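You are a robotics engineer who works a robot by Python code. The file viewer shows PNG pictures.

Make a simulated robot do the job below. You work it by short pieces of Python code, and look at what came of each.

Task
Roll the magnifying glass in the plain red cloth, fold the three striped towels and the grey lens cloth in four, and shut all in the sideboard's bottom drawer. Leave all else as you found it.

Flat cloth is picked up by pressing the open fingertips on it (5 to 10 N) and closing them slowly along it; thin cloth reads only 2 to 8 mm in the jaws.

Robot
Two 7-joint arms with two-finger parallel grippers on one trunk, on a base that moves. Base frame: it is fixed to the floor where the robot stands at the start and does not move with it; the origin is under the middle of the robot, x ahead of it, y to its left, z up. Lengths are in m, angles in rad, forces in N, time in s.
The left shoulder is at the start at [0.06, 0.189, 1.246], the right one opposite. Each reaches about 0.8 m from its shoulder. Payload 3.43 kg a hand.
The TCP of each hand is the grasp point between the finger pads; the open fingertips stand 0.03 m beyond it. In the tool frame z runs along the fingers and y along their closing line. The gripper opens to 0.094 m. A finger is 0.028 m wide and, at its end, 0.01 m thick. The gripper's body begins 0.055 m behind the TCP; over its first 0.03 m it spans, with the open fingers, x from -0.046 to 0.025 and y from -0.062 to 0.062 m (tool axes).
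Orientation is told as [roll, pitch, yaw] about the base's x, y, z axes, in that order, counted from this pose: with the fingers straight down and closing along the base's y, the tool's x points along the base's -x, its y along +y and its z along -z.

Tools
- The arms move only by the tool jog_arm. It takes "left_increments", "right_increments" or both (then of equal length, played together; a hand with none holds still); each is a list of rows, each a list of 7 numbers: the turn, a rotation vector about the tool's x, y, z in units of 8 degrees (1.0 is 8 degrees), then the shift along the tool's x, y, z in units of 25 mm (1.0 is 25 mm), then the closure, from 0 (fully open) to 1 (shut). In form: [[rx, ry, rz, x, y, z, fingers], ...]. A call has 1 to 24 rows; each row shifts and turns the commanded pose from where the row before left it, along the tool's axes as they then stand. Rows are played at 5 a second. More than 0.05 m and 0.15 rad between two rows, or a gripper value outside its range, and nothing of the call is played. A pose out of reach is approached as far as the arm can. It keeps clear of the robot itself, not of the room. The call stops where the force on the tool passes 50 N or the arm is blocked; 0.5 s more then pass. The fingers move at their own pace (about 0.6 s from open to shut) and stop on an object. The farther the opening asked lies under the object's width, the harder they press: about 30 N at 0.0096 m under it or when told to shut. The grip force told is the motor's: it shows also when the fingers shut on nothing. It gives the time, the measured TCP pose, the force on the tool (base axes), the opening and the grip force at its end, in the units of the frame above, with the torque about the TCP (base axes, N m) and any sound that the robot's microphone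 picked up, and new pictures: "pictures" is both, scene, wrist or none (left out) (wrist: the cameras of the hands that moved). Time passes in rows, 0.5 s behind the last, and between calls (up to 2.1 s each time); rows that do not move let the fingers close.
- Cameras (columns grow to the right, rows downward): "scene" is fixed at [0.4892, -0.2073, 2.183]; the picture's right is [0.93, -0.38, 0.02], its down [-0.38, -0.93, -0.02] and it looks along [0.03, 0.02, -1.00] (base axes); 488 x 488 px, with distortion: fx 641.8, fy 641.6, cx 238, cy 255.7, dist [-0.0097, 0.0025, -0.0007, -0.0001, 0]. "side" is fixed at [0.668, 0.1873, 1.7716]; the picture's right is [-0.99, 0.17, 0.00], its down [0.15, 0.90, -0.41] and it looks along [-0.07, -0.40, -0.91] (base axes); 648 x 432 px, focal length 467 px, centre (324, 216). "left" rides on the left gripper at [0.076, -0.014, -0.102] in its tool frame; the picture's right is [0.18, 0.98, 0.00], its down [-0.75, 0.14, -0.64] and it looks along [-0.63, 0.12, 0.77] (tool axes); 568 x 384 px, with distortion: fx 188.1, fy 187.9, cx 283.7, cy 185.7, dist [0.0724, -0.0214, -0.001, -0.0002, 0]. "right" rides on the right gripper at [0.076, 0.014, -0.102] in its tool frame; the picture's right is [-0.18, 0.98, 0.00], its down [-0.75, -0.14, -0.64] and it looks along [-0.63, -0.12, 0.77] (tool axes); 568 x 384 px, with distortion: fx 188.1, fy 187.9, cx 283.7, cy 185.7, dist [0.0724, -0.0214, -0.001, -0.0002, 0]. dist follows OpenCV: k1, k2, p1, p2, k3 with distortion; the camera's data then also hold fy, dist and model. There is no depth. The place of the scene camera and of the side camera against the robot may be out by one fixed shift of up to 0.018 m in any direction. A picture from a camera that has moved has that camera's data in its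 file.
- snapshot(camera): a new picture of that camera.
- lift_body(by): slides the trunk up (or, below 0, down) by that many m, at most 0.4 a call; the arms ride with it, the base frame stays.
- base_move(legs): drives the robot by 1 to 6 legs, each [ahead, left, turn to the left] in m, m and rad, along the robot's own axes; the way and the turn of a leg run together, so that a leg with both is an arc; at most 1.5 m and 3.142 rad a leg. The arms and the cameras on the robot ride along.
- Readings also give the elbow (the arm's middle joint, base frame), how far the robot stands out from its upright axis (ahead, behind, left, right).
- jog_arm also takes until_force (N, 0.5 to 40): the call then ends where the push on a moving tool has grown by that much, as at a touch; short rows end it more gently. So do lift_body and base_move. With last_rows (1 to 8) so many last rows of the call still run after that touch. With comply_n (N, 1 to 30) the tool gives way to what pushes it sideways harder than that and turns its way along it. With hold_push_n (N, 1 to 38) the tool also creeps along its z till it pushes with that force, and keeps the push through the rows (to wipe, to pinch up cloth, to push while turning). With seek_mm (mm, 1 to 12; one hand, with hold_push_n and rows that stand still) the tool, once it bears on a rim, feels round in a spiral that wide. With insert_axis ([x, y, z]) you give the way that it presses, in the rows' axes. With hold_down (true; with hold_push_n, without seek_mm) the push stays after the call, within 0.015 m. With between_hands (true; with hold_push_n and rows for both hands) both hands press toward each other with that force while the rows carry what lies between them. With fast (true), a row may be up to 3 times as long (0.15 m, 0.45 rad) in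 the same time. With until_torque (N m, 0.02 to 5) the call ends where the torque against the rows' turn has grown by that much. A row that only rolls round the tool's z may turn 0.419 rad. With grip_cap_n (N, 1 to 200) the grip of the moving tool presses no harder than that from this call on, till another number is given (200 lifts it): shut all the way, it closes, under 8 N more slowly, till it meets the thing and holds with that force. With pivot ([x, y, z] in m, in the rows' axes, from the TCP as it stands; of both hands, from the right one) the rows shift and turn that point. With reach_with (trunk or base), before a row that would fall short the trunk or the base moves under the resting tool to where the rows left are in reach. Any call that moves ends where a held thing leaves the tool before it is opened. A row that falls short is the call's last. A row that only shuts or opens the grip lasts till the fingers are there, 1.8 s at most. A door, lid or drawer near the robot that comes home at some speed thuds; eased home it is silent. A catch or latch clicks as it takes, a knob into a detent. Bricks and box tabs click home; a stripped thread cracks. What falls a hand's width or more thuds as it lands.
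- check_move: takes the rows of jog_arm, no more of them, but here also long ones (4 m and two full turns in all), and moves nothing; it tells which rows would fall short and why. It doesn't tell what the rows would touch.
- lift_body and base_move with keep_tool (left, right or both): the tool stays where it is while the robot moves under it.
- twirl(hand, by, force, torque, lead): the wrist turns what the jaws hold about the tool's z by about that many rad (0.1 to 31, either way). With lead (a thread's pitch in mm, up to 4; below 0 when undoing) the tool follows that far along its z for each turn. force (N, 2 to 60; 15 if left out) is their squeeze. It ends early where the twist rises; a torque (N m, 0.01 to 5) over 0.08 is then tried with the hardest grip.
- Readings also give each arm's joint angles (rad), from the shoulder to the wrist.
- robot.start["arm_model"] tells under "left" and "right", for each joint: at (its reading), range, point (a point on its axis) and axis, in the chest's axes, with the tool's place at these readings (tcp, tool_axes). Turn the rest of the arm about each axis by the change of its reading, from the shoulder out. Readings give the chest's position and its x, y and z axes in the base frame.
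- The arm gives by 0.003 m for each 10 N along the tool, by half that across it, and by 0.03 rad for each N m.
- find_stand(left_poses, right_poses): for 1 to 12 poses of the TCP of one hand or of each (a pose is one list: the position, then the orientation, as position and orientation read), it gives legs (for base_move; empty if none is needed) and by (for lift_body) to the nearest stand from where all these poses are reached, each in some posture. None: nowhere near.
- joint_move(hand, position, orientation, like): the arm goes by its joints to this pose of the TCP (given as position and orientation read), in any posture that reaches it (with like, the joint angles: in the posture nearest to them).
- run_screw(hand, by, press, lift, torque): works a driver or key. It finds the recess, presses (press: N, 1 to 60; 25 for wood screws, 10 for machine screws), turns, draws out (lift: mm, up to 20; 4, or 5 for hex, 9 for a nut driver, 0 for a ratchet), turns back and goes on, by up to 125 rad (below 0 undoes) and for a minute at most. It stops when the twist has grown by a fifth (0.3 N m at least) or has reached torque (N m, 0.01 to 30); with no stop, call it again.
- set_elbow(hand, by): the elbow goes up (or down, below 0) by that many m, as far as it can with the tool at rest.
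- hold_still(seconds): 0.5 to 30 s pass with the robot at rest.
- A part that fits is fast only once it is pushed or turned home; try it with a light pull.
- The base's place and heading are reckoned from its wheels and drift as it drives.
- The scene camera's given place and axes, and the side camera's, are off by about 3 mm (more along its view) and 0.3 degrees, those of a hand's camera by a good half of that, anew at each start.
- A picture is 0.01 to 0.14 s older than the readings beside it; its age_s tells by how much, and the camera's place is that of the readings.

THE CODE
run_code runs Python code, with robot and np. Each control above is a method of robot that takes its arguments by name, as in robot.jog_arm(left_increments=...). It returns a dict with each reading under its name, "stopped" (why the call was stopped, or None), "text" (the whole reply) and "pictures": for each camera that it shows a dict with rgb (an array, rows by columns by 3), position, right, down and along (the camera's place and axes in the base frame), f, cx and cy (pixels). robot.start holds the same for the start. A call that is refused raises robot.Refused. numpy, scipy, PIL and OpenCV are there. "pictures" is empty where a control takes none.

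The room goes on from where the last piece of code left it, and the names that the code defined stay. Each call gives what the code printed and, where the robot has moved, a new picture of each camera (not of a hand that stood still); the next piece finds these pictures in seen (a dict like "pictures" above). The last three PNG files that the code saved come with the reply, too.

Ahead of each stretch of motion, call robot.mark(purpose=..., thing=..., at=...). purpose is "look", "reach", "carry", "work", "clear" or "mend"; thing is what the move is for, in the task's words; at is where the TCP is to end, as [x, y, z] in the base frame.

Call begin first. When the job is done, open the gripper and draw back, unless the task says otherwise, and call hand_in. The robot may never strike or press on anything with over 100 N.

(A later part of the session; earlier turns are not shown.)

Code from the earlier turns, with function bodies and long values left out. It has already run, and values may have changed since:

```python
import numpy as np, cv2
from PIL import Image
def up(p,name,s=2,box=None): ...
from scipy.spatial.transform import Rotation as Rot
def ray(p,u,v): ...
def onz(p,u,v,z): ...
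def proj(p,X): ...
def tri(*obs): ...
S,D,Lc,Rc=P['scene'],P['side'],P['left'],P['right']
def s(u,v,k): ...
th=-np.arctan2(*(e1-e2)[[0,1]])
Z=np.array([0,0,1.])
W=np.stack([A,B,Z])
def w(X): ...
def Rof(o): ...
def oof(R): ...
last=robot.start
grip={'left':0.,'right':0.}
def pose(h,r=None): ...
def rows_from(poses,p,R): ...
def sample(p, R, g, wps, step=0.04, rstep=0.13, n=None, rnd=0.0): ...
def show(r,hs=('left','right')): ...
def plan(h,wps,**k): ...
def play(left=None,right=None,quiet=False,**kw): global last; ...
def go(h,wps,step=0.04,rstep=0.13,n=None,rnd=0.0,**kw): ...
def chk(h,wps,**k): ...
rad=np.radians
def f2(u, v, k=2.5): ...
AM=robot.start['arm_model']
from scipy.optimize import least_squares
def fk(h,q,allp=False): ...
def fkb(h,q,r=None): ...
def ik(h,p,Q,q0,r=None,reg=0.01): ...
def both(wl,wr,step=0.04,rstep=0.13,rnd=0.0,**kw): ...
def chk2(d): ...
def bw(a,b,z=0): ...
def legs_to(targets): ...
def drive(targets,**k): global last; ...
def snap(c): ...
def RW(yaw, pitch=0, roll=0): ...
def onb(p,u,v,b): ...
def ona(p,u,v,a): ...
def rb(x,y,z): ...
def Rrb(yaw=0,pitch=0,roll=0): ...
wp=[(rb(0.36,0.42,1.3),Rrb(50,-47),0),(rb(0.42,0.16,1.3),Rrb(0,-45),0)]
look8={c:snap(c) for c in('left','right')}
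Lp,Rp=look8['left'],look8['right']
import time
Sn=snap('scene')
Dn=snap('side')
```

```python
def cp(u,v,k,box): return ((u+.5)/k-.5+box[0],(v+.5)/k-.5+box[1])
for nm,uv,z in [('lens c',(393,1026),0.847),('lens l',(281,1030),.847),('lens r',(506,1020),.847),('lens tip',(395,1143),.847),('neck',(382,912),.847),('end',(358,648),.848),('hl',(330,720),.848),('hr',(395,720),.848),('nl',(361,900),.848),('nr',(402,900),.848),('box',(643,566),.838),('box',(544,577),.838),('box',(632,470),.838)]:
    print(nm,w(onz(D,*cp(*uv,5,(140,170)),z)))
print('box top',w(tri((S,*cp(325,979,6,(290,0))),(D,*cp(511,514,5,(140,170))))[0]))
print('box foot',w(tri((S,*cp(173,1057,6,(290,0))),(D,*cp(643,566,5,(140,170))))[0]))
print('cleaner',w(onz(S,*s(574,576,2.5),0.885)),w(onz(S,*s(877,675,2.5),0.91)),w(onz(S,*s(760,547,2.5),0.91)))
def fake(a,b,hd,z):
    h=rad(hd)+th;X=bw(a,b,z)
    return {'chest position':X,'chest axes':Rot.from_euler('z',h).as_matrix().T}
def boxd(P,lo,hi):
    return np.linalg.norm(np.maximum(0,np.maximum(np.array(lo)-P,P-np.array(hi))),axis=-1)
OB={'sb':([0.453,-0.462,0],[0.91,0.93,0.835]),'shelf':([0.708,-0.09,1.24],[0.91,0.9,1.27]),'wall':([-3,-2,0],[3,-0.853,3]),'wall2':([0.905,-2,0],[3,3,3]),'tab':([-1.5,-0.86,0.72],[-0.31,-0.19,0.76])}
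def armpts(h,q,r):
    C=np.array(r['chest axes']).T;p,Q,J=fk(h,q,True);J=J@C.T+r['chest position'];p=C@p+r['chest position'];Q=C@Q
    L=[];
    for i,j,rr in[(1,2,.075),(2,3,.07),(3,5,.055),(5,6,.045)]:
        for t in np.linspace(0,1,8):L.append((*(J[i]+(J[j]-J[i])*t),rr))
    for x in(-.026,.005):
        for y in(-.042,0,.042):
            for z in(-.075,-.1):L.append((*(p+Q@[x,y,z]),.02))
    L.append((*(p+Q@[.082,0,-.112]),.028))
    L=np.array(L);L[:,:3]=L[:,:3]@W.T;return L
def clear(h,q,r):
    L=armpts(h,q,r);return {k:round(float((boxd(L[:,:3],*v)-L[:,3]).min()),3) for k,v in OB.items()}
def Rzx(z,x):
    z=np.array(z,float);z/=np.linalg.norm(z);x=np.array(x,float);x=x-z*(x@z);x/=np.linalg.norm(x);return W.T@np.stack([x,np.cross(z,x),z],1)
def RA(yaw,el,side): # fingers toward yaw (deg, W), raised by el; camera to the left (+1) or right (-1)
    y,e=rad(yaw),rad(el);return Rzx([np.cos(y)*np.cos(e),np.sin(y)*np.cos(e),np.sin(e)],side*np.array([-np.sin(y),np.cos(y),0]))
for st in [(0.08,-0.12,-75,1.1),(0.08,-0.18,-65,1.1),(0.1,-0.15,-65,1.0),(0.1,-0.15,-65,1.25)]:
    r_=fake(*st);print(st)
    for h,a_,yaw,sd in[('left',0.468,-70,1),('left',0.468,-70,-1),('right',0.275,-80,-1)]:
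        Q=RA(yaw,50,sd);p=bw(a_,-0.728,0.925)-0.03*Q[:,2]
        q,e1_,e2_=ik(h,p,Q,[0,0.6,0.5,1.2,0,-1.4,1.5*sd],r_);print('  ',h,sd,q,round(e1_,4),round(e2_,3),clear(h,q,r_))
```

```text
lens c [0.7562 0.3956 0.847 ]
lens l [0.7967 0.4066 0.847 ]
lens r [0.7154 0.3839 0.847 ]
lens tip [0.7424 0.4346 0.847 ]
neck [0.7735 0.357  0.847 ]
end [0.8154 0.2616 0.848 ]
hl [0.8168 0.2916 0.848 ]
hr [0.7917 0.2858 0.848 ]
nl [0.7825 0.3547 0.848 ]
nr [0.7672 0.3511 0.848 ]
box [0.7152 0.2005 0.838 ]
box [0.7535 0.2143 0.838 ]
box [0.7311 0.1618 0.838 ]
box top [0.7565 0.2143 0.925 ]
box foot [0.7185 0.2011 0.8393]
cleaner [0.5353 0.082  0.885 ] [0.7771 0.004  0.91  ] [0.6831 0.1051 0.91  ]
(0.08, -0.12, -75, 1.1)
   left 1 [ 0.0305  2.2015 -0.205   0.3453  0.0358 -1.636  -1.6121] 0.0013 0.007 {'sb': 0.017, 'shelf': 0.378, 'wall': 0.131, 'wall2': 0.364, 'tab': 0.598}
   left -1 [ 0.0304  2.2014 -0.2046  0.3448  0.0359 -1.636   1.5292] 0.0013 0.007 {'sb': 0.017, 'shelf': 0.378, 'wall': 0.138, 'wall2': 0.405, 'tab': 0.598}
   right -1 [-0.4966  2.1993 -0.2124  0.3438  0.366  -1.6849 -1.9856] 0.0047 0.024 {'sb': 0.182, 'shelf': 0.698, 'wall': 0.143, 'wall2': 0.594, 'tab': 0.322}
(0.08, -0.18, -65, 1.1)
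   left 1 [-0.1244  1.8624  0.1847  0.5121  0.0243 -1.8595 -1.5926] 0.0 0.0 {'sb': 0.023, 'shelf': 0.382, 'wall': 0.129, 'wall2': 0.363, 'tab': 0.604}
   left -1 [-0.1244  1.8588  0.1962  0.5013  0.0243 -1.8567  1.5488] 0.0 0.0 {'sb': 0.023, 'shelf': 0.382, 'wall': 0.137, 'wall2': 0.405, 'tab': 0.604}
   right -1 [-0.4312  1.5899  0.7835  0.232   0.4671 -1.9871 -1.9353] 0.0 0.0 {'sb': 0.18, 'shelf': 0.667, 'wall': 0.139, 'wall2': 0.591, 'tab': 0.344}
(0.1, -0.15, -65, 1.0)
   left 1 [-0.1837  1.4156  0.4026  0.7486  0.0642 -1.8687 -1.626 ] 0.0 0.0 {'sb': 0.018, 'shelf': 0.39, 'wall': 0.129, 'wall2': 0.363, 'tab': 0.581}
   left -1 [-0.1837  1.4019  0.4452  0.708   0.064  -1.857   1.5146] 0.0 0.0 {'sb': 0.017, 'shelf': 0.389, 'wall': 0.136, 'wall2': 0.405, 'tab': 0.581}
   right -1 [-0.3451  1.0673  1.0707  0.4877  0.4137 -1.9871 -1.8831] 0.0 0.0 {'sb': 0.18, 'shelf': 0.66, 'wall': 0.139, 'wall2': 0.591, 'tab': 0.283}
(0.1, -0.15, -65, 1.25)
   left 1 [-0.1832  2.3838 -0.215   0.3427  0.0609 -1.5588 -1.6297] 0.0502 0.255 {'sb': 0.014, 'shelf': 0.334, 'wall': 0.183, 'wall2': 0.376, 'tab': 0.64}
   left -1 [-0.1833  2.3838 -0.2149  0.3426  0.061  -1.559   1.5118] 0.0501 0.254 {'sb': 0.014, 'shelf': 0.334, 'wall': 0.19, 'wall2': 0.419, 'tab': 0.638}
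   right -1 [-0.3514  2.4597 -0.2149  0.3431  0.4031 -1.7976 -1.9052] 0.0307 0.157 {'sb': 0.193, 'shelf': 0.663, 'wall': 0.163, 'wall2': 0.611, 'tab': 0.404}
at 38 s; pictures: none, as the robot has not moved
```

```python
def RI(h,inw,dn,fyaw=-90):
    # side grip: fingers forward (fyaw), turned inward by inw, then pitched down about the hem by dn
    y=rad(fyaw);f=np.array([np.cos(y),np.sin(y),0]);l=np.array([-np.sin(y),np.cos(y),0]);u=-l if h=='left' else l
    f2_=f*np.cos(rad(dn))-Z*np.sin(rad(dn));x=-f*np.sin(rad(dn))-Z*np.cos(rad(dn))
    return Rzx(f2_*np.cos(rad(inw))+u*np.sin(rad(inw)),x)
def test(st,L,q0=None):
    r_=fake(*st);print(st)
    for h,tip,Q in L:
        p=bw(*tip)-0.03*Q[:,2];best=None
        for q0_ in ([0,0.4,0.5,1.5,0,0.2,0],[0,0.4,0.5,1.5,1.,-0.8,-1],[0,0.4,0.5,1.5,-1,-0.8,1],[0,0.4,0.5,1.5,1.,0.6,-1],[0,0.4,0.5,1.5,-1,0.6,1]):
            q,e1_,e2_=ik(h,p,Q,q0_,r_)
            if best is None or e1_+e2_*.2<best[1]+best[2]*.2-1e-3:best=(q,e1_,e2_)
        q,e1_,e2_=best
        print('  ',h,tip,q.round(2),round(e1_,3),round(e2_,2),{k:v for k,v in clear(h,q,r_).items() if v<0.1})
for st in [(0.1,-0.15,-75,1.245),(0.1,-0.2,-65,1.245),(0.12,-0.2,-65,1.15),(0.12,-0.22,-60,1.15)]:
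    test(st,[('left',(0.478,-0.735,0.905),RI('left',45,25)),('right',(0.27,-0.735,0.908),RI('right',45,25)),('left',(0.172,-0.735,0.91),RI('left',45,25)),('right',(-0.035,-0.735,0.91),RI('right',45,25)),
     ('left',(0.47,-0.735,1.19),RI('left',45,25)),('right',(0.26,-0.735,1.19),RI('right',45,25)),
     ('left',(0.45,-0.55,1.25),RI('left',30,50)),('right',(0.24,-0.55,1.25),RI('right',30,50))])
```

```text
(0.1, -0.15, -75, 1.245)
   left (0.478, -0.735, 0.905) [ 0.42  2.03 -0.21  0.34 -1.79 -1.31  1.34] 0.009 0.05 {}
   right (0.27, -0.735, 0.908) [-0.22  1.12  0.73  1.1  -0.39 -1.09  0.39] 0.0 0.0 {}
   left (0.172, -0.735, 0.91) [-0.17  1.33  0.41  1.05 -1.05 -1.07  0.63] 0.0 0.0 {}
   right (-0.035, -0.735, 0.91) [ 0.65  1.16  0.59  1.29 -1.25 -1.24  0.42] 0.0 0.0 {}
   left (0.47, -0.735, 1.19) [ 0.41  1.03  0.07  1.   -1.8  -1.36  1.39] 0.0 0.0 {}
   right (0.26, -0.735, 1.19) [-0.19  0.3   0.59  1.69 -0.54 -0.76  0.61] 0.0 0.0 {}
   left (0.45, -0.55, 1.25) [ 0.54  0.17  0.31  1.68 -2.19 -1.17  1.67] 0.0 0.0 {}
   right (0.24, -0.55, 1.25) [-0.59  0.03 -0.1   2.39  1.32 -0.09 -0.7 ] 0.0 0.0 {}
(0.1, -0.2, -65, 1.245)
   left (0.478, -0.735, 0.905) [ 0.26  2.03 -0.21  0.35 -1.8  -1.35  1.32] 0.004 0.02 {}
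   right (0.27, -0.735, 0.908) [-0.1   0.95  0.98  1.24 -0.3  -1.29  0.31] 0.0 0.0 {}
   left (0.172, -0.735, 0.91) [-0.34  1.34  0.33  1.21 -1.02 -1.12  0.56] 0.0 0.0 {}
   right (-0.035, -0.735, 0.91) [ 0.99  1.16  0.55  1.56 -1.35 -1.29  0.18] 0.0 0.0 {}
   left (0.47, -0.735, 1.19) [ 0.25  0.98  0.1   1.07 -1.8  -1.37  1.34] 0.0 0.0 {}
   right (0.26, -0.735, 1.19) [-0.07  0.05  0.73  1.93 -0.42 -0.87  0.5 ] 0.0 0.0 {}
   left (0.45, -0.55, 1.25) [ 0.39  0.14  0.32  1.71 -2.2  -1.18  1.64] 0.0 0.0 {}
   right (0.24, -0.55, 1.25) [-0.65 -0.29  0.14  2.45 -1.45  0.27  2.23] 0.0 0.0 {}
(0.12, -0.2, -65, 1.15)
   left (0.478, -0.735, 0.905) [ 0.24  1.4   0.13  0.86 -1.74 -1.31  1.1 ] 0.0 0.0 {}
   right (0.27, -0.735, 0.908) [-0.04  0.56  1.03  1.53 -0.36 -1.24  0.33] 0.0 0.0 {}
   left (0.172, -0.735, 0.91) [-0.38  0.65  1.35  0.52  1.97  0.93 -2.22] 0.0 0.0 {}
   right (-0.035, -0.735, 0.91) [ 1.05  0.86  0.52  1.8  -1.43 -1.27  0.28] 0.0 0.0 {}
   left (0.47, -0.735, 1.19) [ 0.22  0.81  0.07  1.1  -1.82 -1.38  1.52] 0.0 0.0 {}
   right (0.26, -0.735, 1.19) [-0.   -0.29  0.8   1.84  2.4   0.57 -2.29] 0.0 0.0 {}
   left (0.45, -0.55, 1.25) [ 0.36  0.05  0.22  1.6  -2.27 -1.34  1.91] 0.0 0.0 {}
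   right (0.24, -0.55, 1.25) [-0.6  -0.29 -0.23  2.42 -0.5   0.48  1.19] 0.0 0.0 {}
(0.12, -0.22, -60, 1.15)
   left (0.478, -0.735, 0.905) [ 0.16  1.4   0.13  0.87 -1.74 -1.31  1.1 ] 0.0 0.0 {}
   right (0.27, -0.735, 0.908) [ 0.03  0.48  1.13  1.59 -0.34 -1.32  0.3 ] 0.0 0.0 {}
   left (0.172, -0.735, 0.91) [-0.46  0.64  1.36  0.53  1.97  0.94 -2.23] 0.0 0.0 {}
   right (-0.035, -0.735, 0.91) [ 1.23  0.84  0.53  1.86 -1.51 -1.27  0.22] 0.0 0.0 {}
   left (0.47, -0.735, 1.19) [ 0.14  0.8   0.08  1.1  -1.83 -1.39  1.52] 0.0 0.0 {}
   right (0.26, -0.735, 1.19) [ 0.07 -0.18  0.46  2.19 -0.61 -0.67  0.71] 0.0 0.0 {}
   left (0.45, -0.55, 1.25) [ 0.28  0.05  0.22  1.6  -2.27 -1.35  1.9 ] 0.0 0.0 {}
   right (0.24, -0.55, 1.25) [-0.66 -0.29 -0.41  2.55 -0.61  0.6   1.38] 0.001 0.0 {}
at 38 s; pictures: none, as the robot has not moved
```

```python
def lift(by,**k):
    global last
    last=robot.lift_body(by=float(by),**k);show(last);return last
def gap2g(g): return 1-g/0.094
def T(tip,Q): return bw(*tip)-0.03*Q[:,2]
robot.mark(purpose='reach',thing='red cloth',at=bw(0.48,-0.68,0.92).tolist())
drive([(0.1,-0.16,th+rad(-73))])
lift(1.15-last['chest position'][2])
QL,QR=RI('left',45,25),RI('right',45,25)
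wl=[(T((0.51,-0.665,0.935),QL),QL,gap2g(0.04))];wr=[(T((0.235,-0.665,0.935),QR),QR,gap2g(0.04))]
d=both(wl,wr)
chk2(d)
```

```text
[[0.3783 0.0343 0.2882]]
t 40.9 stopped None base [0.0339, -0.195, -1.67] chest z 1.246
  left W [ 0.3843 -0.525   1.2969] o [ 0.005 -0.78  -1.672] F [0.5, 0.5, 1.4] gap 0.0941 gf 0.1
  right W [ 0.0399 -0.627   1.2992] o [ 0.002 -0.785 -1.676] F [-0.8, -0.5, 0.7] gap 0.0941 gf 0.1
base W [ 0.1068 -0.1666] -1.2722509210009516
t 42.7 stopped None base [0.0339, -0.1949, -1.67] chest z 1.1506
  left W [ 0.3835 -0.5239  1.2017] o [ 0.005 -0.782 -1.674] F [1.0, 0.4, 1.9] gap 0.0941 gf 0.1
  right W [ 0.0396 -0.6253  1.2044] o [ 0.003 -0.787 -1.676] F [-0.9, -0.7, 0.6] gap 0.0941 gf 0.0
9 left hand would fall short: row 1, 2, 3, 4, 5 (row 1: the arm can't take that pose from this posture; short by 0.019 m and 0.07 rad; another posture of the arm reaches the last pose; with reach_with the robot looks for a place from which the rows are in reach)
right hand would fall short: row 9 (row 9: joint 3, 6 at its end (1 is at the shoulder); short by 0.009 m and 0.017 rad; another posture of the arm reaches the last pose; with reach_with the robot looks for a place from which the rows are in reach)
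at 43 s; pictures: scene, right, left, side
```

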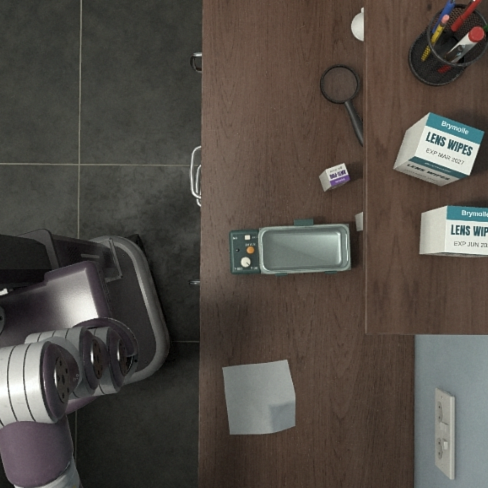

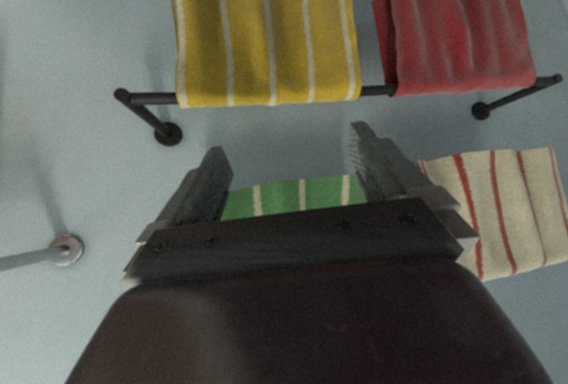

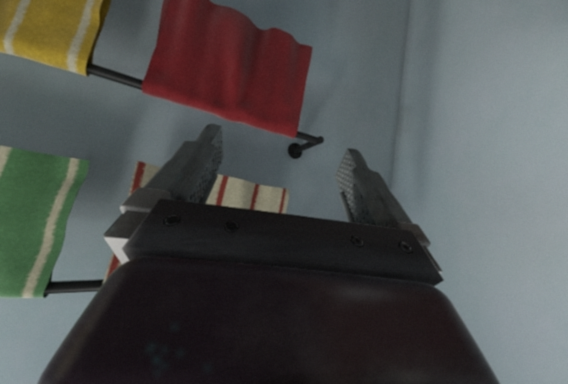

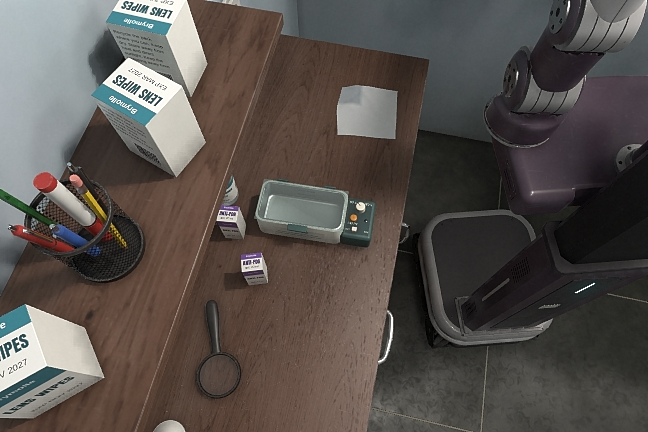

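```python
look9={c:seen[c] for c in('left','right')}
Lp,Rp=look9['left'],look9['right']
for nm,a,b in [('bar end L',(322,140),(559,78)),('rose',(294,151),(480,111)),('red TL',(296,137),(535,85)),('red TR',(142,91),(393,95)),('yel TL',(86,74),(360,99)),('beige BL',(288,188),(553,148)),('beige BR',(138,162),(420,161))]:
    X,e=tri((Lp,*a),(Rp,*b));print(nm,w(X),e)
for nm,a,b in[('red BL',(312,47),f2(136,885)),('red BL',(312,47),f2(510,709))]:
    for c in('right','left'): 
        X,e=tri((Lp,*a),(look8[c],*b));print(nm,c,w(X),e)
def RJ(h,inw,dn,fyaw=-90):
    y=rad(fyaw+(-inw if h=='left' else inw));return Rof([0,rad(dn-90),y+th])
def jpath(h,p,Q,g,q0=None,k=8):
    qs=np.array(last[h+'_joint angles']);qe,e1_,e2_=ik(h,p,Q,qs if q0 is None else q0)
    print(h,qs,'->',qe.round(2),round(e1_,4),round(e2_,3))
    p0,Q0=pose(h);f0,F0=fkb(h,qs);out=[];cl={}
    for t in np.linspace(0,1,k+1)[1:]:
        a,b=fkb(h,qs+(qe-qs)*t);out.append((a+(p0-f0)*(1-t),b,grip[h]+(g-grip[h])*t))
        for kk,v in clear(h,qs+(qe-qs)*t,last).items():cl[kk]=min(cl.get(kk,9),v)
    out[-1]=(p,Q,g);print('  clear',{k_:v for k_,v in cl.items() if v<0.12},'mid',w(out[k//2][0]));return out
QL,QR=RJ('left',45,30),RJ('right',45,35)
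wl=jpath('left',T((0.51,-0.675,0.935),QL),QL,gap2g(0.04),q0=[0.3,1,0.3,1.2,-1.5,-1.2,1.2])
wr=jpath('right',T((0.235,-0.675,0.94),QR),QR,gap2g(0.04),q0=[0,0.6,0.8,1.5,-0.4,-1.1,0.3])
d=both(wl,wr);chk2(d)
```

```text
bar end L [ 0.5529 -0.7361  1.0737] [0.0018, 0.0018]
rose [ 0.5452 -0.8493  1.0748] [0.0023, 0.0023]
red TL [ 0.4905 -0.7348  1.085 ] [0.0008, 0.0008]
red TR [ 0.2413 -0.7436  1.0833] [0.0011, 0.0011]
yel TL [ 0.185  -0.7395  1.0869] [0.0004, 0.0004]
beige BL [ 0.4848 -0.7304  1.19  ] [0.0008, 0.0008]
beige BR [ 0.2546 -0.7334  1.1874] [0.0002, 0.0002]
red BL right [ 0.5042 -0.738   0.8891] [0.0019, 0.0019]
red BL left [ 0.2133 -0.1668  1.3491] [0.0828, 0.0828]
red BL right [ 0.1284 -0.3962  1.2113] [0.1915, 0.1915]
red BL left [ 0.5046 -0.7455  0.8849] [0.0018, 0.0018]
left [-0.134 -0.133 -0.082  2.382 -0.469  0.218  0.553] -> [ 0.46  1.06  0.28  1.08 -1.92 -1.17  0.8 ] 0.0 0.0
  clear {'sb': 0.111} mid [ 0.4977 -0.7276  1.1195]
right [ 0.045 -0.323  0.218  2.234  0.134  0.229 -0.157] -> [-0.23  0.36  0.79  1.78 -0.3  -0.76  0.08] 0.0 0.0
  clear {} mid [ 0.1467 -0.696   1.0634]
12 every row is in reach
at 43 s; pictures: scene, side
```

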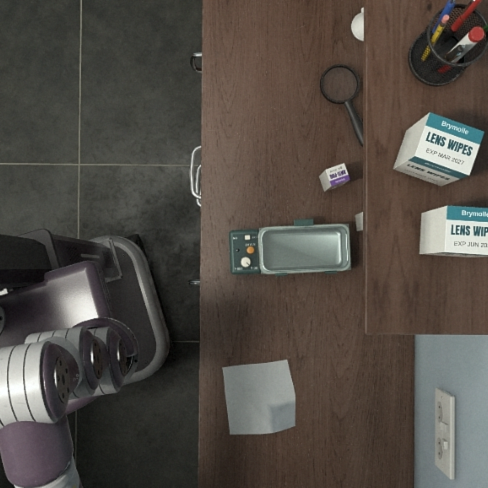

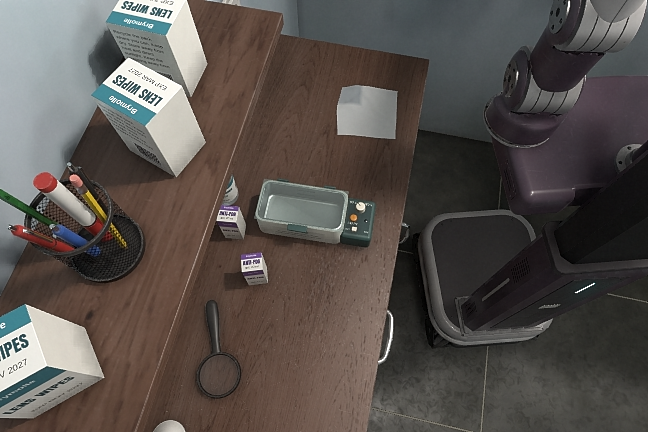

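```python
def straighten(h,wps):
    p0=pose(h)[0];p1=wps[-1][0];k=len(wps)
    return [(p0+(p1-p0)*(i+1)/k,Q,g) for i,(p,Q,g) in enumerate(wps)]
wl=straighten('left',jpath('left',T((0.535,-0.68,0.925),QL),QL,gap2g(0.04),q0=[0.3,1,0.3,1.2,-1.5,-1.2,1.2]))
wr=straighten('right',jpath('right',T((0.232,-0.675,0.94),QR),QR,gap2g(0.04),q0=[0,0.6,0.8,1.5,-0.4,-1.1,0.3]))
d=both(wl,wr)
if chk2(d):
    r=play(**d,pictures='wrist');print(r['left_joint angles'],r['right_joint angles'])
    look10=r['pictures']
    up(look10['left']['rgb'][::-1,::-1],'a.png',2.5);up(look10['right']['rgb'][::-1,::-1],'b.png',2.5)
```

```text
left [-0.134 -0.133 -0.082  2.382 -0.469  0.218  0.553] -> [ 0.49  1.18  0.21  0.95 -1.97 -1.22  0.87] 0.0 0.0
  clear {'sb': 0.108} mid [ 0.5134 -0.7434  1.125 ]
right [ 0.045 -0.323  0.218  2.234  0.134  0.229 -0.157] -> [-0.23  0.36  0.79  1.79 -0.31 -0.76  0.08] 0.0 0.0
  clear {} mid [ 0.1446 -0.696   1.0631]
11 left hand would fall short: row 1, 2, 3, 4, 5, 6, 7 (row 1: joint 2 at its end (1 is at the shoulder); short by 0.004 m and 0.017 rad; another posture of the arm reaches the last pose; with reach_with the robot looks for a place from which the rows are in reach)
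right hand would fall short: row 6, 7, 8, 9, 10, 11 (row 6: joint 2, 5 at its end (1 is at the shoulder); short by 0.009 m and 0.035 rad; another posture of the arm reaches the last pose; with reach_with the robot looks for a place from which the rows are in reach)
at 43 s; pictures: scene, side
```

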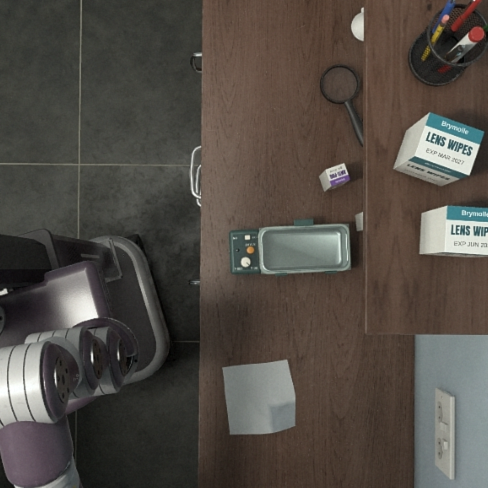

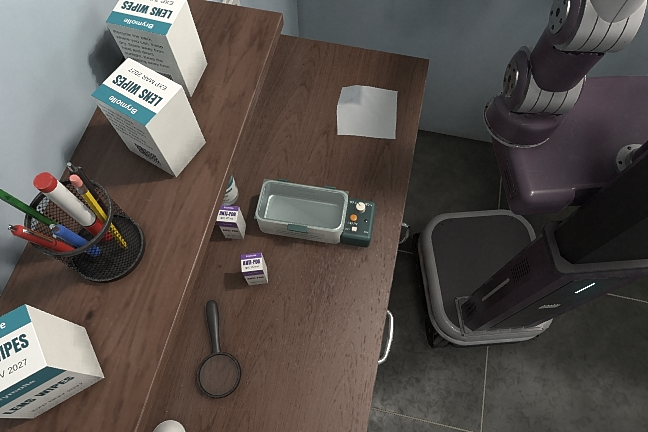

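```python
def fkv(h,Qs,r):
    m=AM[h];N=len(Qs);R=np.tile(np.eye(3),(N,1,1));t=np.zeros((N,3));J=[]
    for i in range(7):
        pt=np.array(m['point'][i]);J.append(R@pt+t);ax=np.array(m['axis'][i]);ax=ax/np.linalg.norm(ax)
        K=np.array([[0,-ax[2],ax[1]],[ax[2],0,-ax[0]],[-ax[1],ax[0],0]]);a=(Qs[:,i]-m['at'][i])[:,None,None]
        Ri=np.eye(3)+np.sin(a)*K+(1-np.cos(a))*(K@K)
        t=t+np.einsum('nij,nj->ni',R,pt-Ri@pt);R=R@Ri
    C=np.array(r['chest axes']).T;c=np.array(r['chest position'])
    TA=Rot.from_matrix(np.array(m['tool_axes']).T).as_matrix()
    return (R@np.array(m['tcp'])+t)@C.T+c,C@R@TA,np.stack(J,1)@C.T+c
HP=np.array([[x,y,z,.02] for x in(-.026,.005) for y in(-.042,.042) for z in(-.075,-.1)]+[[.082,0,-.112,.028]])
def spheres(p,Q,J,tips=True):
    L=[];rr=[]
    for i,j,r_ in[(2,3,.07),(3,5,.055),(5,6,.045)]:
        for t in np.linspace(0,1,5):L.append(J[:,i]+(J[:,j]-J[:,i])*t);rr.append(r_)
    for x in HP:L.append(p+Q@x[:3]);rr.append(x[3])
    if tips:
        for y in(-.03,.03):L.append(p+Q@np.array([0,y,.02]));rr.append(.014)
    return np.stack(L,1)@W.T,np.array(rr)
def sdf(P,lo,hi):
    d=np.maximum(np.array(lo)-P,P-np.array(hi));return np.linalg.norm(np.maximum(d,0),axis=-1)+np.minimum(d.max(-1),0)
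OB['rail']=([-0.13,-0.86,0.89],[0.555,-0.72,1.37])
def opt(h,p,Q,g,q0=None,K=10,obs=None,marg=0.025,line=3.,r=None,via=None,verbose=True):
    r=r or last;qs=np.array(r[h+'_joint angles']);lo,hi=np.array(AM[h]['range']).T
    qe,e1_,e2_=ik(h,p,Q,qs if q0 is None else q0,r)
    ts=np.linspace(0,1,K+1);X0=np.clip(qs+(qe-qs)*ts[1:,None],lo+.03,hi-.03);p0,Q0=pose(h,r)
    obs=[OB[k] for k in (obs if obs is not None else OB)]
    ref=p0+(p-p0)*ts[:,None]
    if via is not None: ref=ref+(4*ts*(1-ts))[:,None]*(via-(p0+p)/2)
    wq=np.array([1,1,1,1,.6,.8,.4])
    def f(x):
        X=np.vstack([qs,x.reshape(K,7)]);a,b,J=fkv(h,X,r);S_,rr=spheres(a[1:-1],b[1:-1],J[1:-1])
        dr=Rot.from_matrix(np.transpose(b[:-1],(0,2,1))@b[1:]).as_rotvec()
        o=[np.maximum(0,marg-(sdf(S_,*B_)-rr)).ravel()*30 for B_ in obs]
        return np.concatenate([(np.diff(X,axis=0)*wq).ravel(),(np.diff(X,2,axis=0)*2*wq).ravel(),dr.ravel(),((a-ref)*line).ravel(),(a[-1]-p)*200,Rot.from_matrix(b[-1].T@Q).as_rotvec()*40,(np.maximum(0,lo+.12-X)+np.maximum(0,X-hi+.12))[1:].ravel()*3]+o)
    s_=least_squares(f,X0.ravel(),bounds=(np.tile(lo+.02,K),np.tile(hi-.02,K)),max_nfev=40)
    X=np.vstack([qs,s_.x.reshape(K,7)]);a,b,J=fkv(h,X,r);S_,rr=spheres(a,b,J)
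    if verbose: print(h,'end',X[-1].round(2),'err',round(np.linalg.norm(a[-1]-p),4),'off line',np.linalg.norm(a-ref,axis=1).max().round(3),'clear',{k:round(float((sdf(S_[:-1],*v)-rr).min()),3) for k,v in OB.items() if (sdf(S_[:-1],*v)-rr).min()<0.06})
    out=[(a[i]+(p0-a[0])*(1-ts[i])+(p-a[-1])*ts[i],b[i],grip[h]+(g-grip[h])*ts[i]) for i in range(1,K+1)];out[-1]=(p,Q,g)
    return out
t0=time.time()
wl=opt('left',T((0.535,-0.68,0.925),QL),QL,gap2g(0.04),q0=[0.3,1,0.3,1.2,-1.5,-1.2,1.2])
wr=opt('right',T((0.232,-0.675,0.94),QR),QR,gap2g(0.04),q0=[0,0.6,0.8,1.5,-0.4,-1.1,0.3])
print(time.time()-t0);print(np.array([w(x[0]) for x in wl]),np.array([w(x[0]) for x in wr]))
d=both(wl,wr);chk2(d)
```

```text
left end [ 0.49  1.32 -0.11  1.16 -1.96 -1.2   0.84] err 0.0001 off line 0.02 clear {'rail': 0.024}
right end [-0.23  0.52  0.52  1.96 -0.29 -0.83  0.05] err 0.0 off line 0.012 clear {'rail': 0.024}
2.204467535018921
[[ 0.4047 -0.5481  1.1738]
 [ 0.4214 -0.5678  1.1448]
 [ 0.4367 -0.5846  1.1168]
 [ 0.4525 -0.5994  1.0904]
 [ 0.4694 -0.6126  1.0648]
 [ 0.4876 -0.6241  1.0393]
 [ 0.5066 -0.634   1.0132]
 [ 0.5252 -0.6422  0.9862]
 [ 0.5417 -0.65    0.9597]
 [ 0.5534 -0.6616  0.94  ]] [[ 0.0575 -0.6376  1.1738]
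 [ 0.0759 -0.644   1.1486]
 [ 0.094  -0.6472  1.1247]
 [ 0.1119 -0.649   1.101 ]
 [ 0.1297 -0.6503  1.0772]
 [ 0.1476 -0.6511  1.0529]
 [ 0.1656 -0.6513  1.028 ]
 [ 0.1831 -0.6505  1.0021]
 [ 0.1996 -0.65    0.9761]
 [ 0.2146 -0.6576  0.9572]]
10 every row is in reach
at 43 s; pictures: scene, side
```

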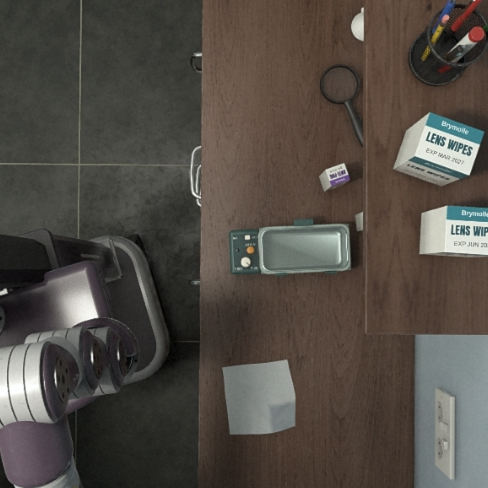

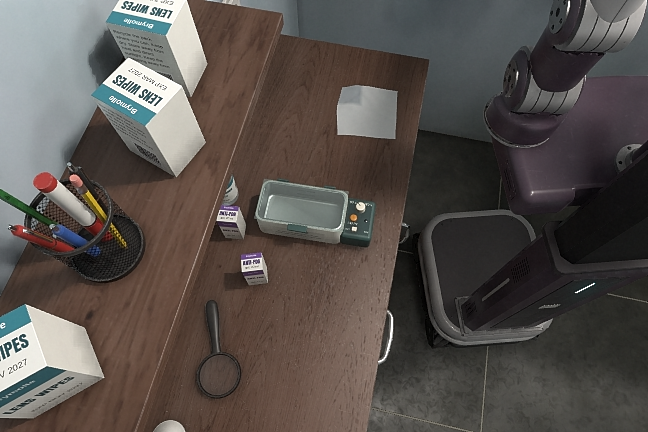

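```python
r=play(**d,pictures='wrist');print(r['left_joint angles'],r['right_joint angles'])
look10=r['pictures']
def upf(p,name,k=2.5,box=None): up(p['rgb'][::-1,::-1],name,k,box)
upf(look10['left'],'a.png');upf(look10['right'],'b.png')
```

```text
t 45.8 stopped None base [0.0339, -0.1949, -1.67] chest z 1.1503
  left W [ 0.5551 -0.6612  0.9391] o [-0.005 -1.046 -2.747] F [0.4, -0.5, 1.3] gap 0.0396 gf 0.0
  right W [ 0.2154 -0.6586  0.9566] o [ 0.    -0.955 -1.184] F [-1.7, -0.4, 1.0] gap 0.0401 gf 0.1
[0.496, 1.312, -0.112, 1.183, -1.957, -1.203, 0.829] [-0.229, 0.565, 0.435, 2.03, -0.281, -0.85, 0.037]
at 46 s; pictures: scene, right, left, side, a.png, b.png
```

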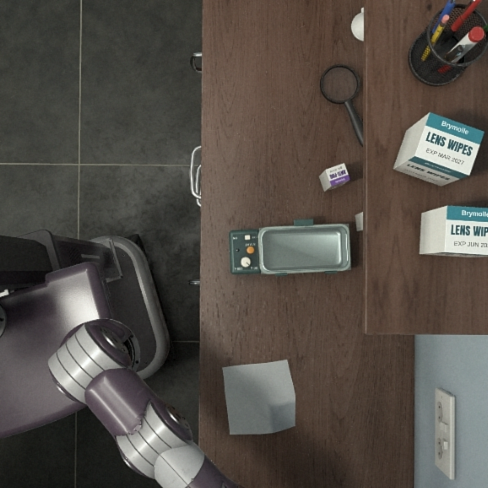

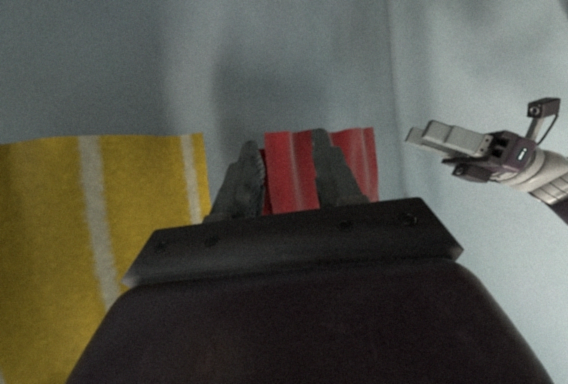

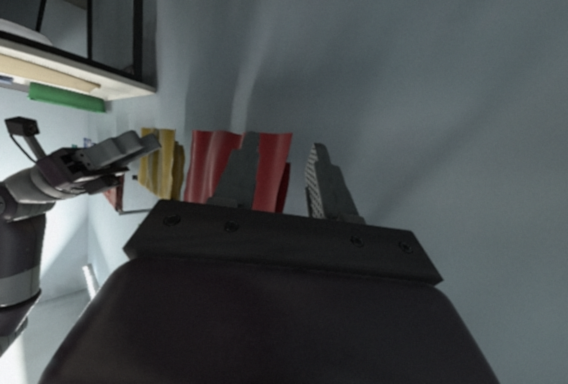

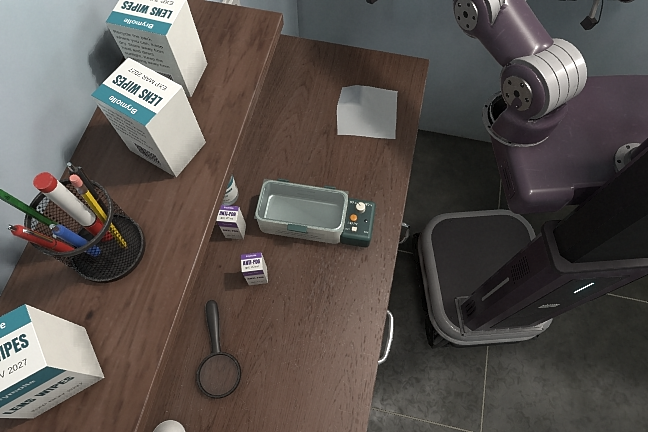

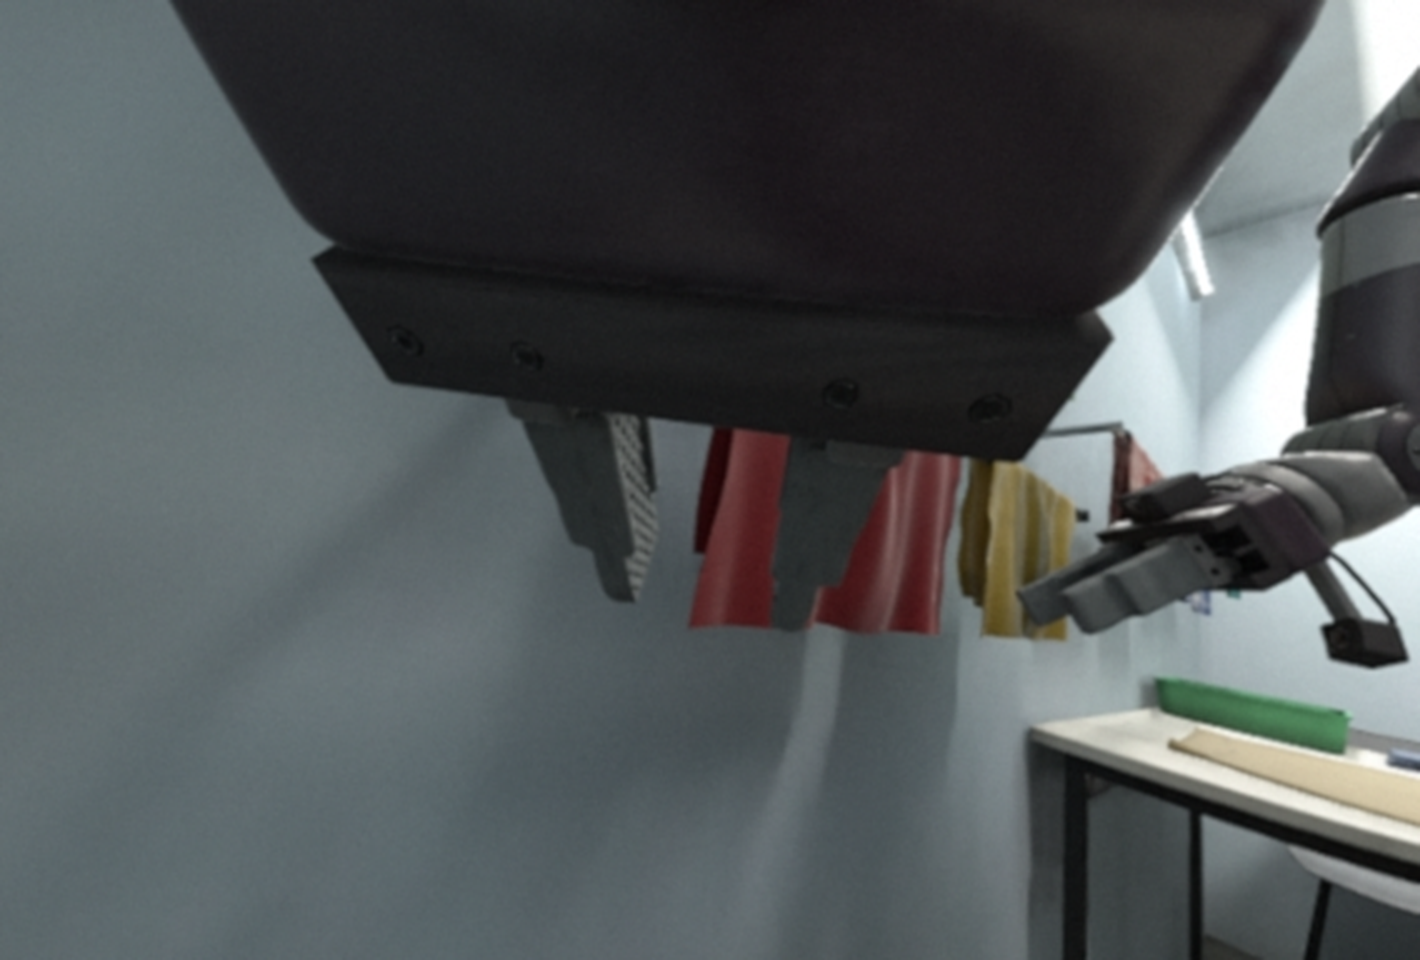

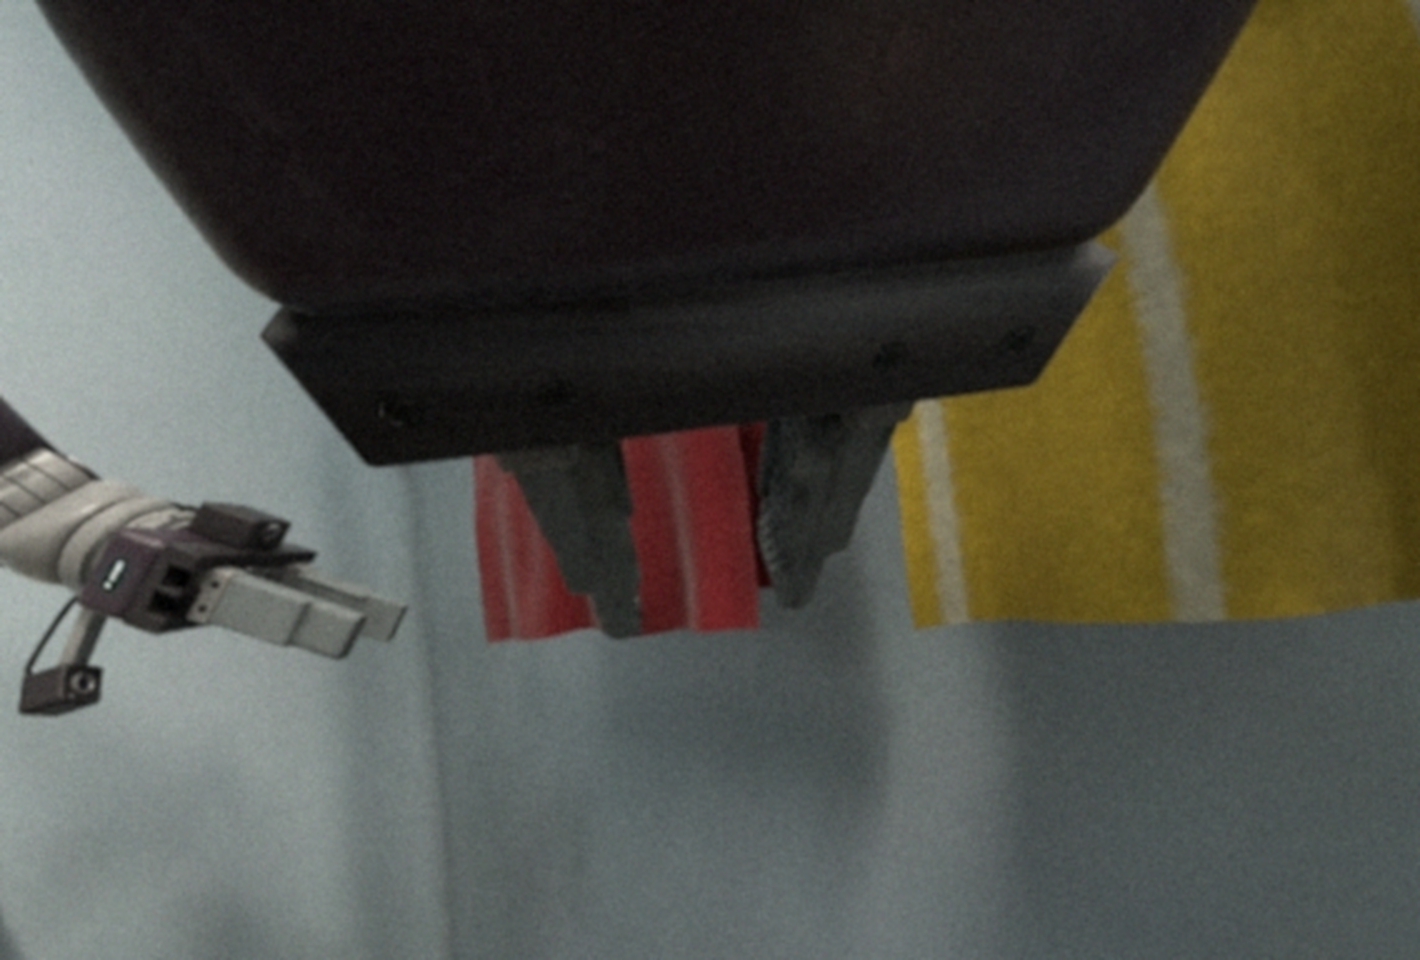

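```python
Lp,Rp=look10['left'],look10['right']
for nm,a,b in [('BL',(690,628),(487,641)),('BR',(938,634),(759,627)),('yel BL',(982,634),(916,629))]:
    X,e=tri((Lp,*f2(*a)),(Rp,*f2(*b)));print(nm,w(X),e)
print('back BL',w(ona(Lp,*f2(695,552),0.49)),'back BR',w(ona(Rp,*f2(762,586),0.252)))
def draw(p,Xs,col=(0,255,0),im=None,k=2.5,flip=True):
    if im is None:
        im=cv2.resize(p['rgb'],None,fx=k,fy=k,interpolation=cv2.INTER_CUBIC)
        if flip: im=np.ascontiguousarray(im[::-1,::-1])
    for u,v in proj(p,np.array(Xs)):
        u,v=(u+.5)*k-.5,(v+.5)*k-.5
        if flip:u,v=im.shape[1]-1-u,im.shape[0]-1-v
        if abs(u)<1e4 and abs(v)<1e4: cv2.circle(im,(int(round(u)),int(round(v))),3,col,-1)
    return im
def tips(h,r=None):
    r=r or last;p,Q=pose(h,r);g=r[h+'_finger_gap']/2
    return [p+Q@[x,y,0.03] for x in(-.014,.014) for y in(-g,g)]
Image.fromarray(draw(Lp,tips('left')+tips('right'),k=5)[700:1500,900:2600]).save('a.png')
Image.fromarray(draw(Rp,tips('left')+tips('right'),k=5)[700:1500,200:1900]).save('b.png')
```

```text
BL [ 0.4986 -0.7322  0.8976] [0.0016, 0.0016]
BR [ 0.2578 -0.7372  0.9069] [0.001, 0.001]
yel BL [ 0.1896 -0.7335  0.9099] [0.0025, 0.0025]
back BL [ 0.49   -0.7494  0.9332] back BR [ 0.252  -0.736   0.9242]
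at 46 s; pictures: a.png, b.png
```

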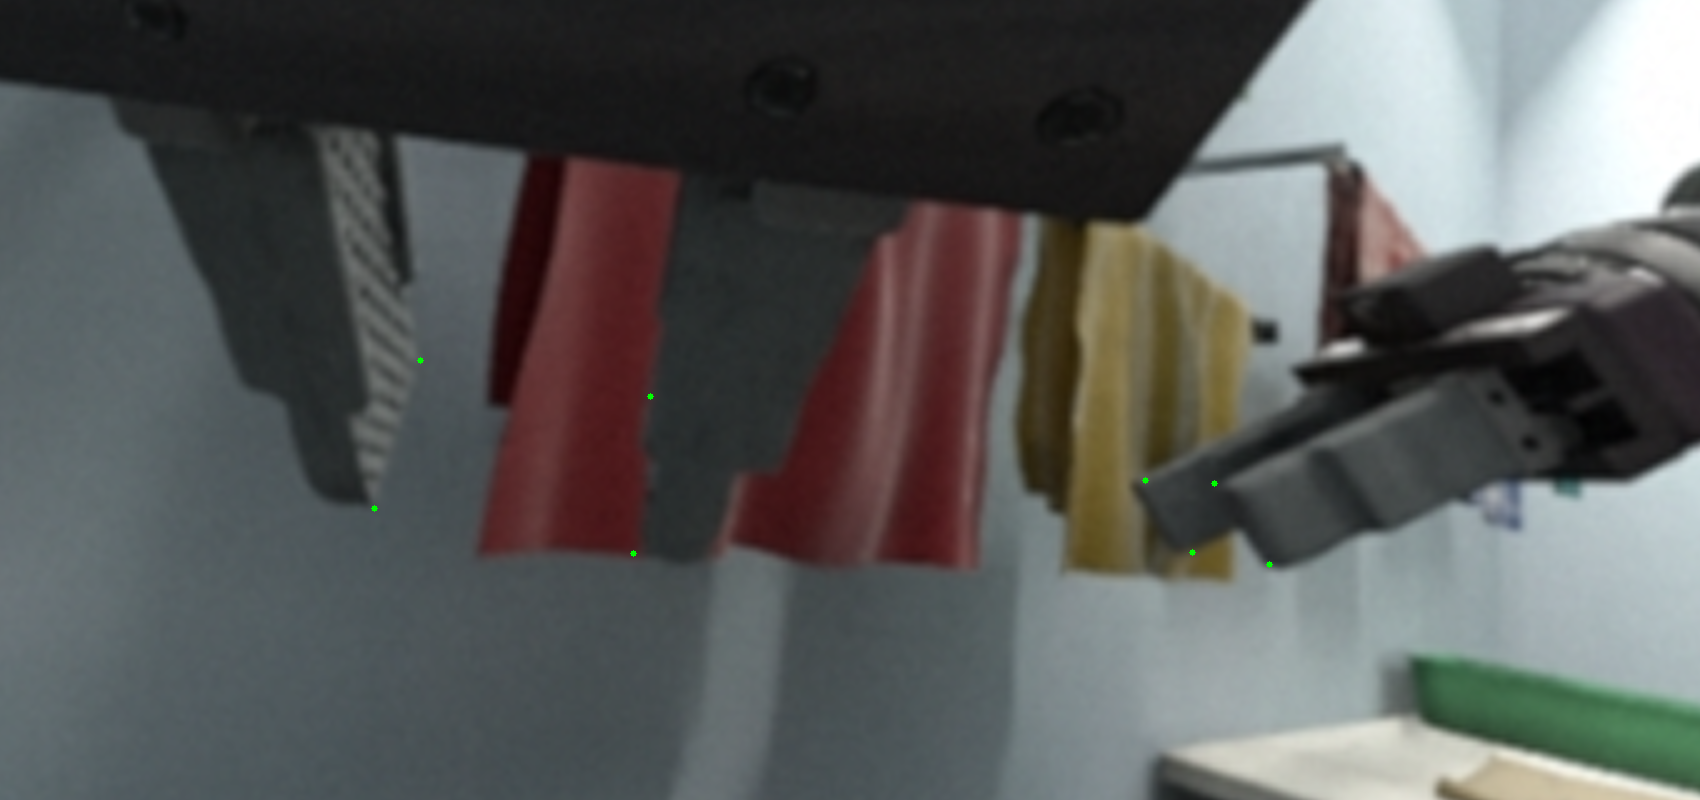

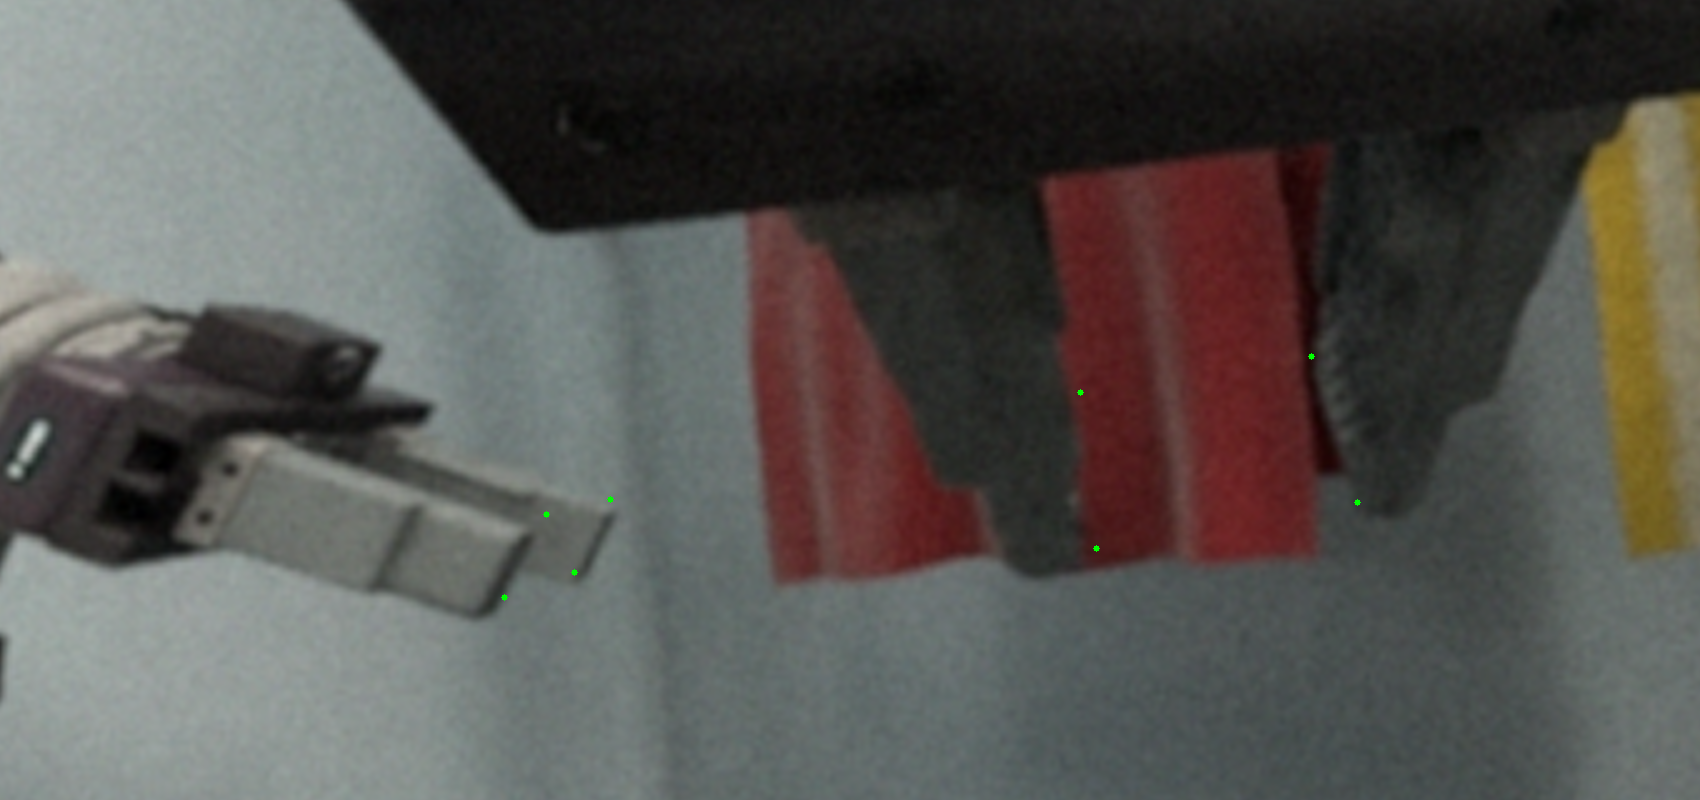

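```python
def side_grasp(h,E,Q,gap=0.04,depth=0.024,off=0.004,upz=0.005):
    z=w(Q[:,2]);zh=np.array([z[0],z[1],0]);zh/=np.linalg.norm(zh);n=w(Q[:,1]);n=n*np.sign(-n[1])
    t=np.array(E)+depth*zh-n*(gap/2-off)+Z*upz
    return t,zh,n
EL=(0.4986,-0.7322,0.8976);ER=(0.2578,-0.7372,0.9069)
tL,zL,nL=side_grasp('left',EL,QL);tR,zR,nR=side_grasp('right',ER,QR,upz=0.003)
g=gap2g(0.04)
wl=[(T(tL-0.034*zL,QL),QL,g),(T(tL,QL),QL,g)];wr=[(T(tR-0.034*zR,QR),QR,g),(T(tR,QR),QR,g)]
d=both(wl,wr,step=0.014,rnd=0.005)
if chk2(d):
    robot.mark(purpose='reach',thing='red cloth',at=wl[-1][0].tolist())
    r=play(**d,pictures='wrist')
    upf(r['pictures']['left'],'a.png',4,(170,120,520,330));upf(r['pictures']['right'],'b.png',4,(50,120,400,330))
```

```text
7 every row is in reach
t 48.3 stopped None base [0.0339, -0.1949, -1.67] chest z 1.1503
  left W [ 0.4877 -0.7195  0.9181] o [ 0.003 -1.049 -2.756] F [0.5, -0.9, 1.3] gap 0.0396 gf 0.1
  right W [ 0.2671 -0.7244  0.9276] o [ 0.    -0.967 -1.183] F [-1.5, -0.7, 0.7] gap 0.0401 gf 0.0
at 48 s; pictures: scene, right, left, side, a.png, b.png
```

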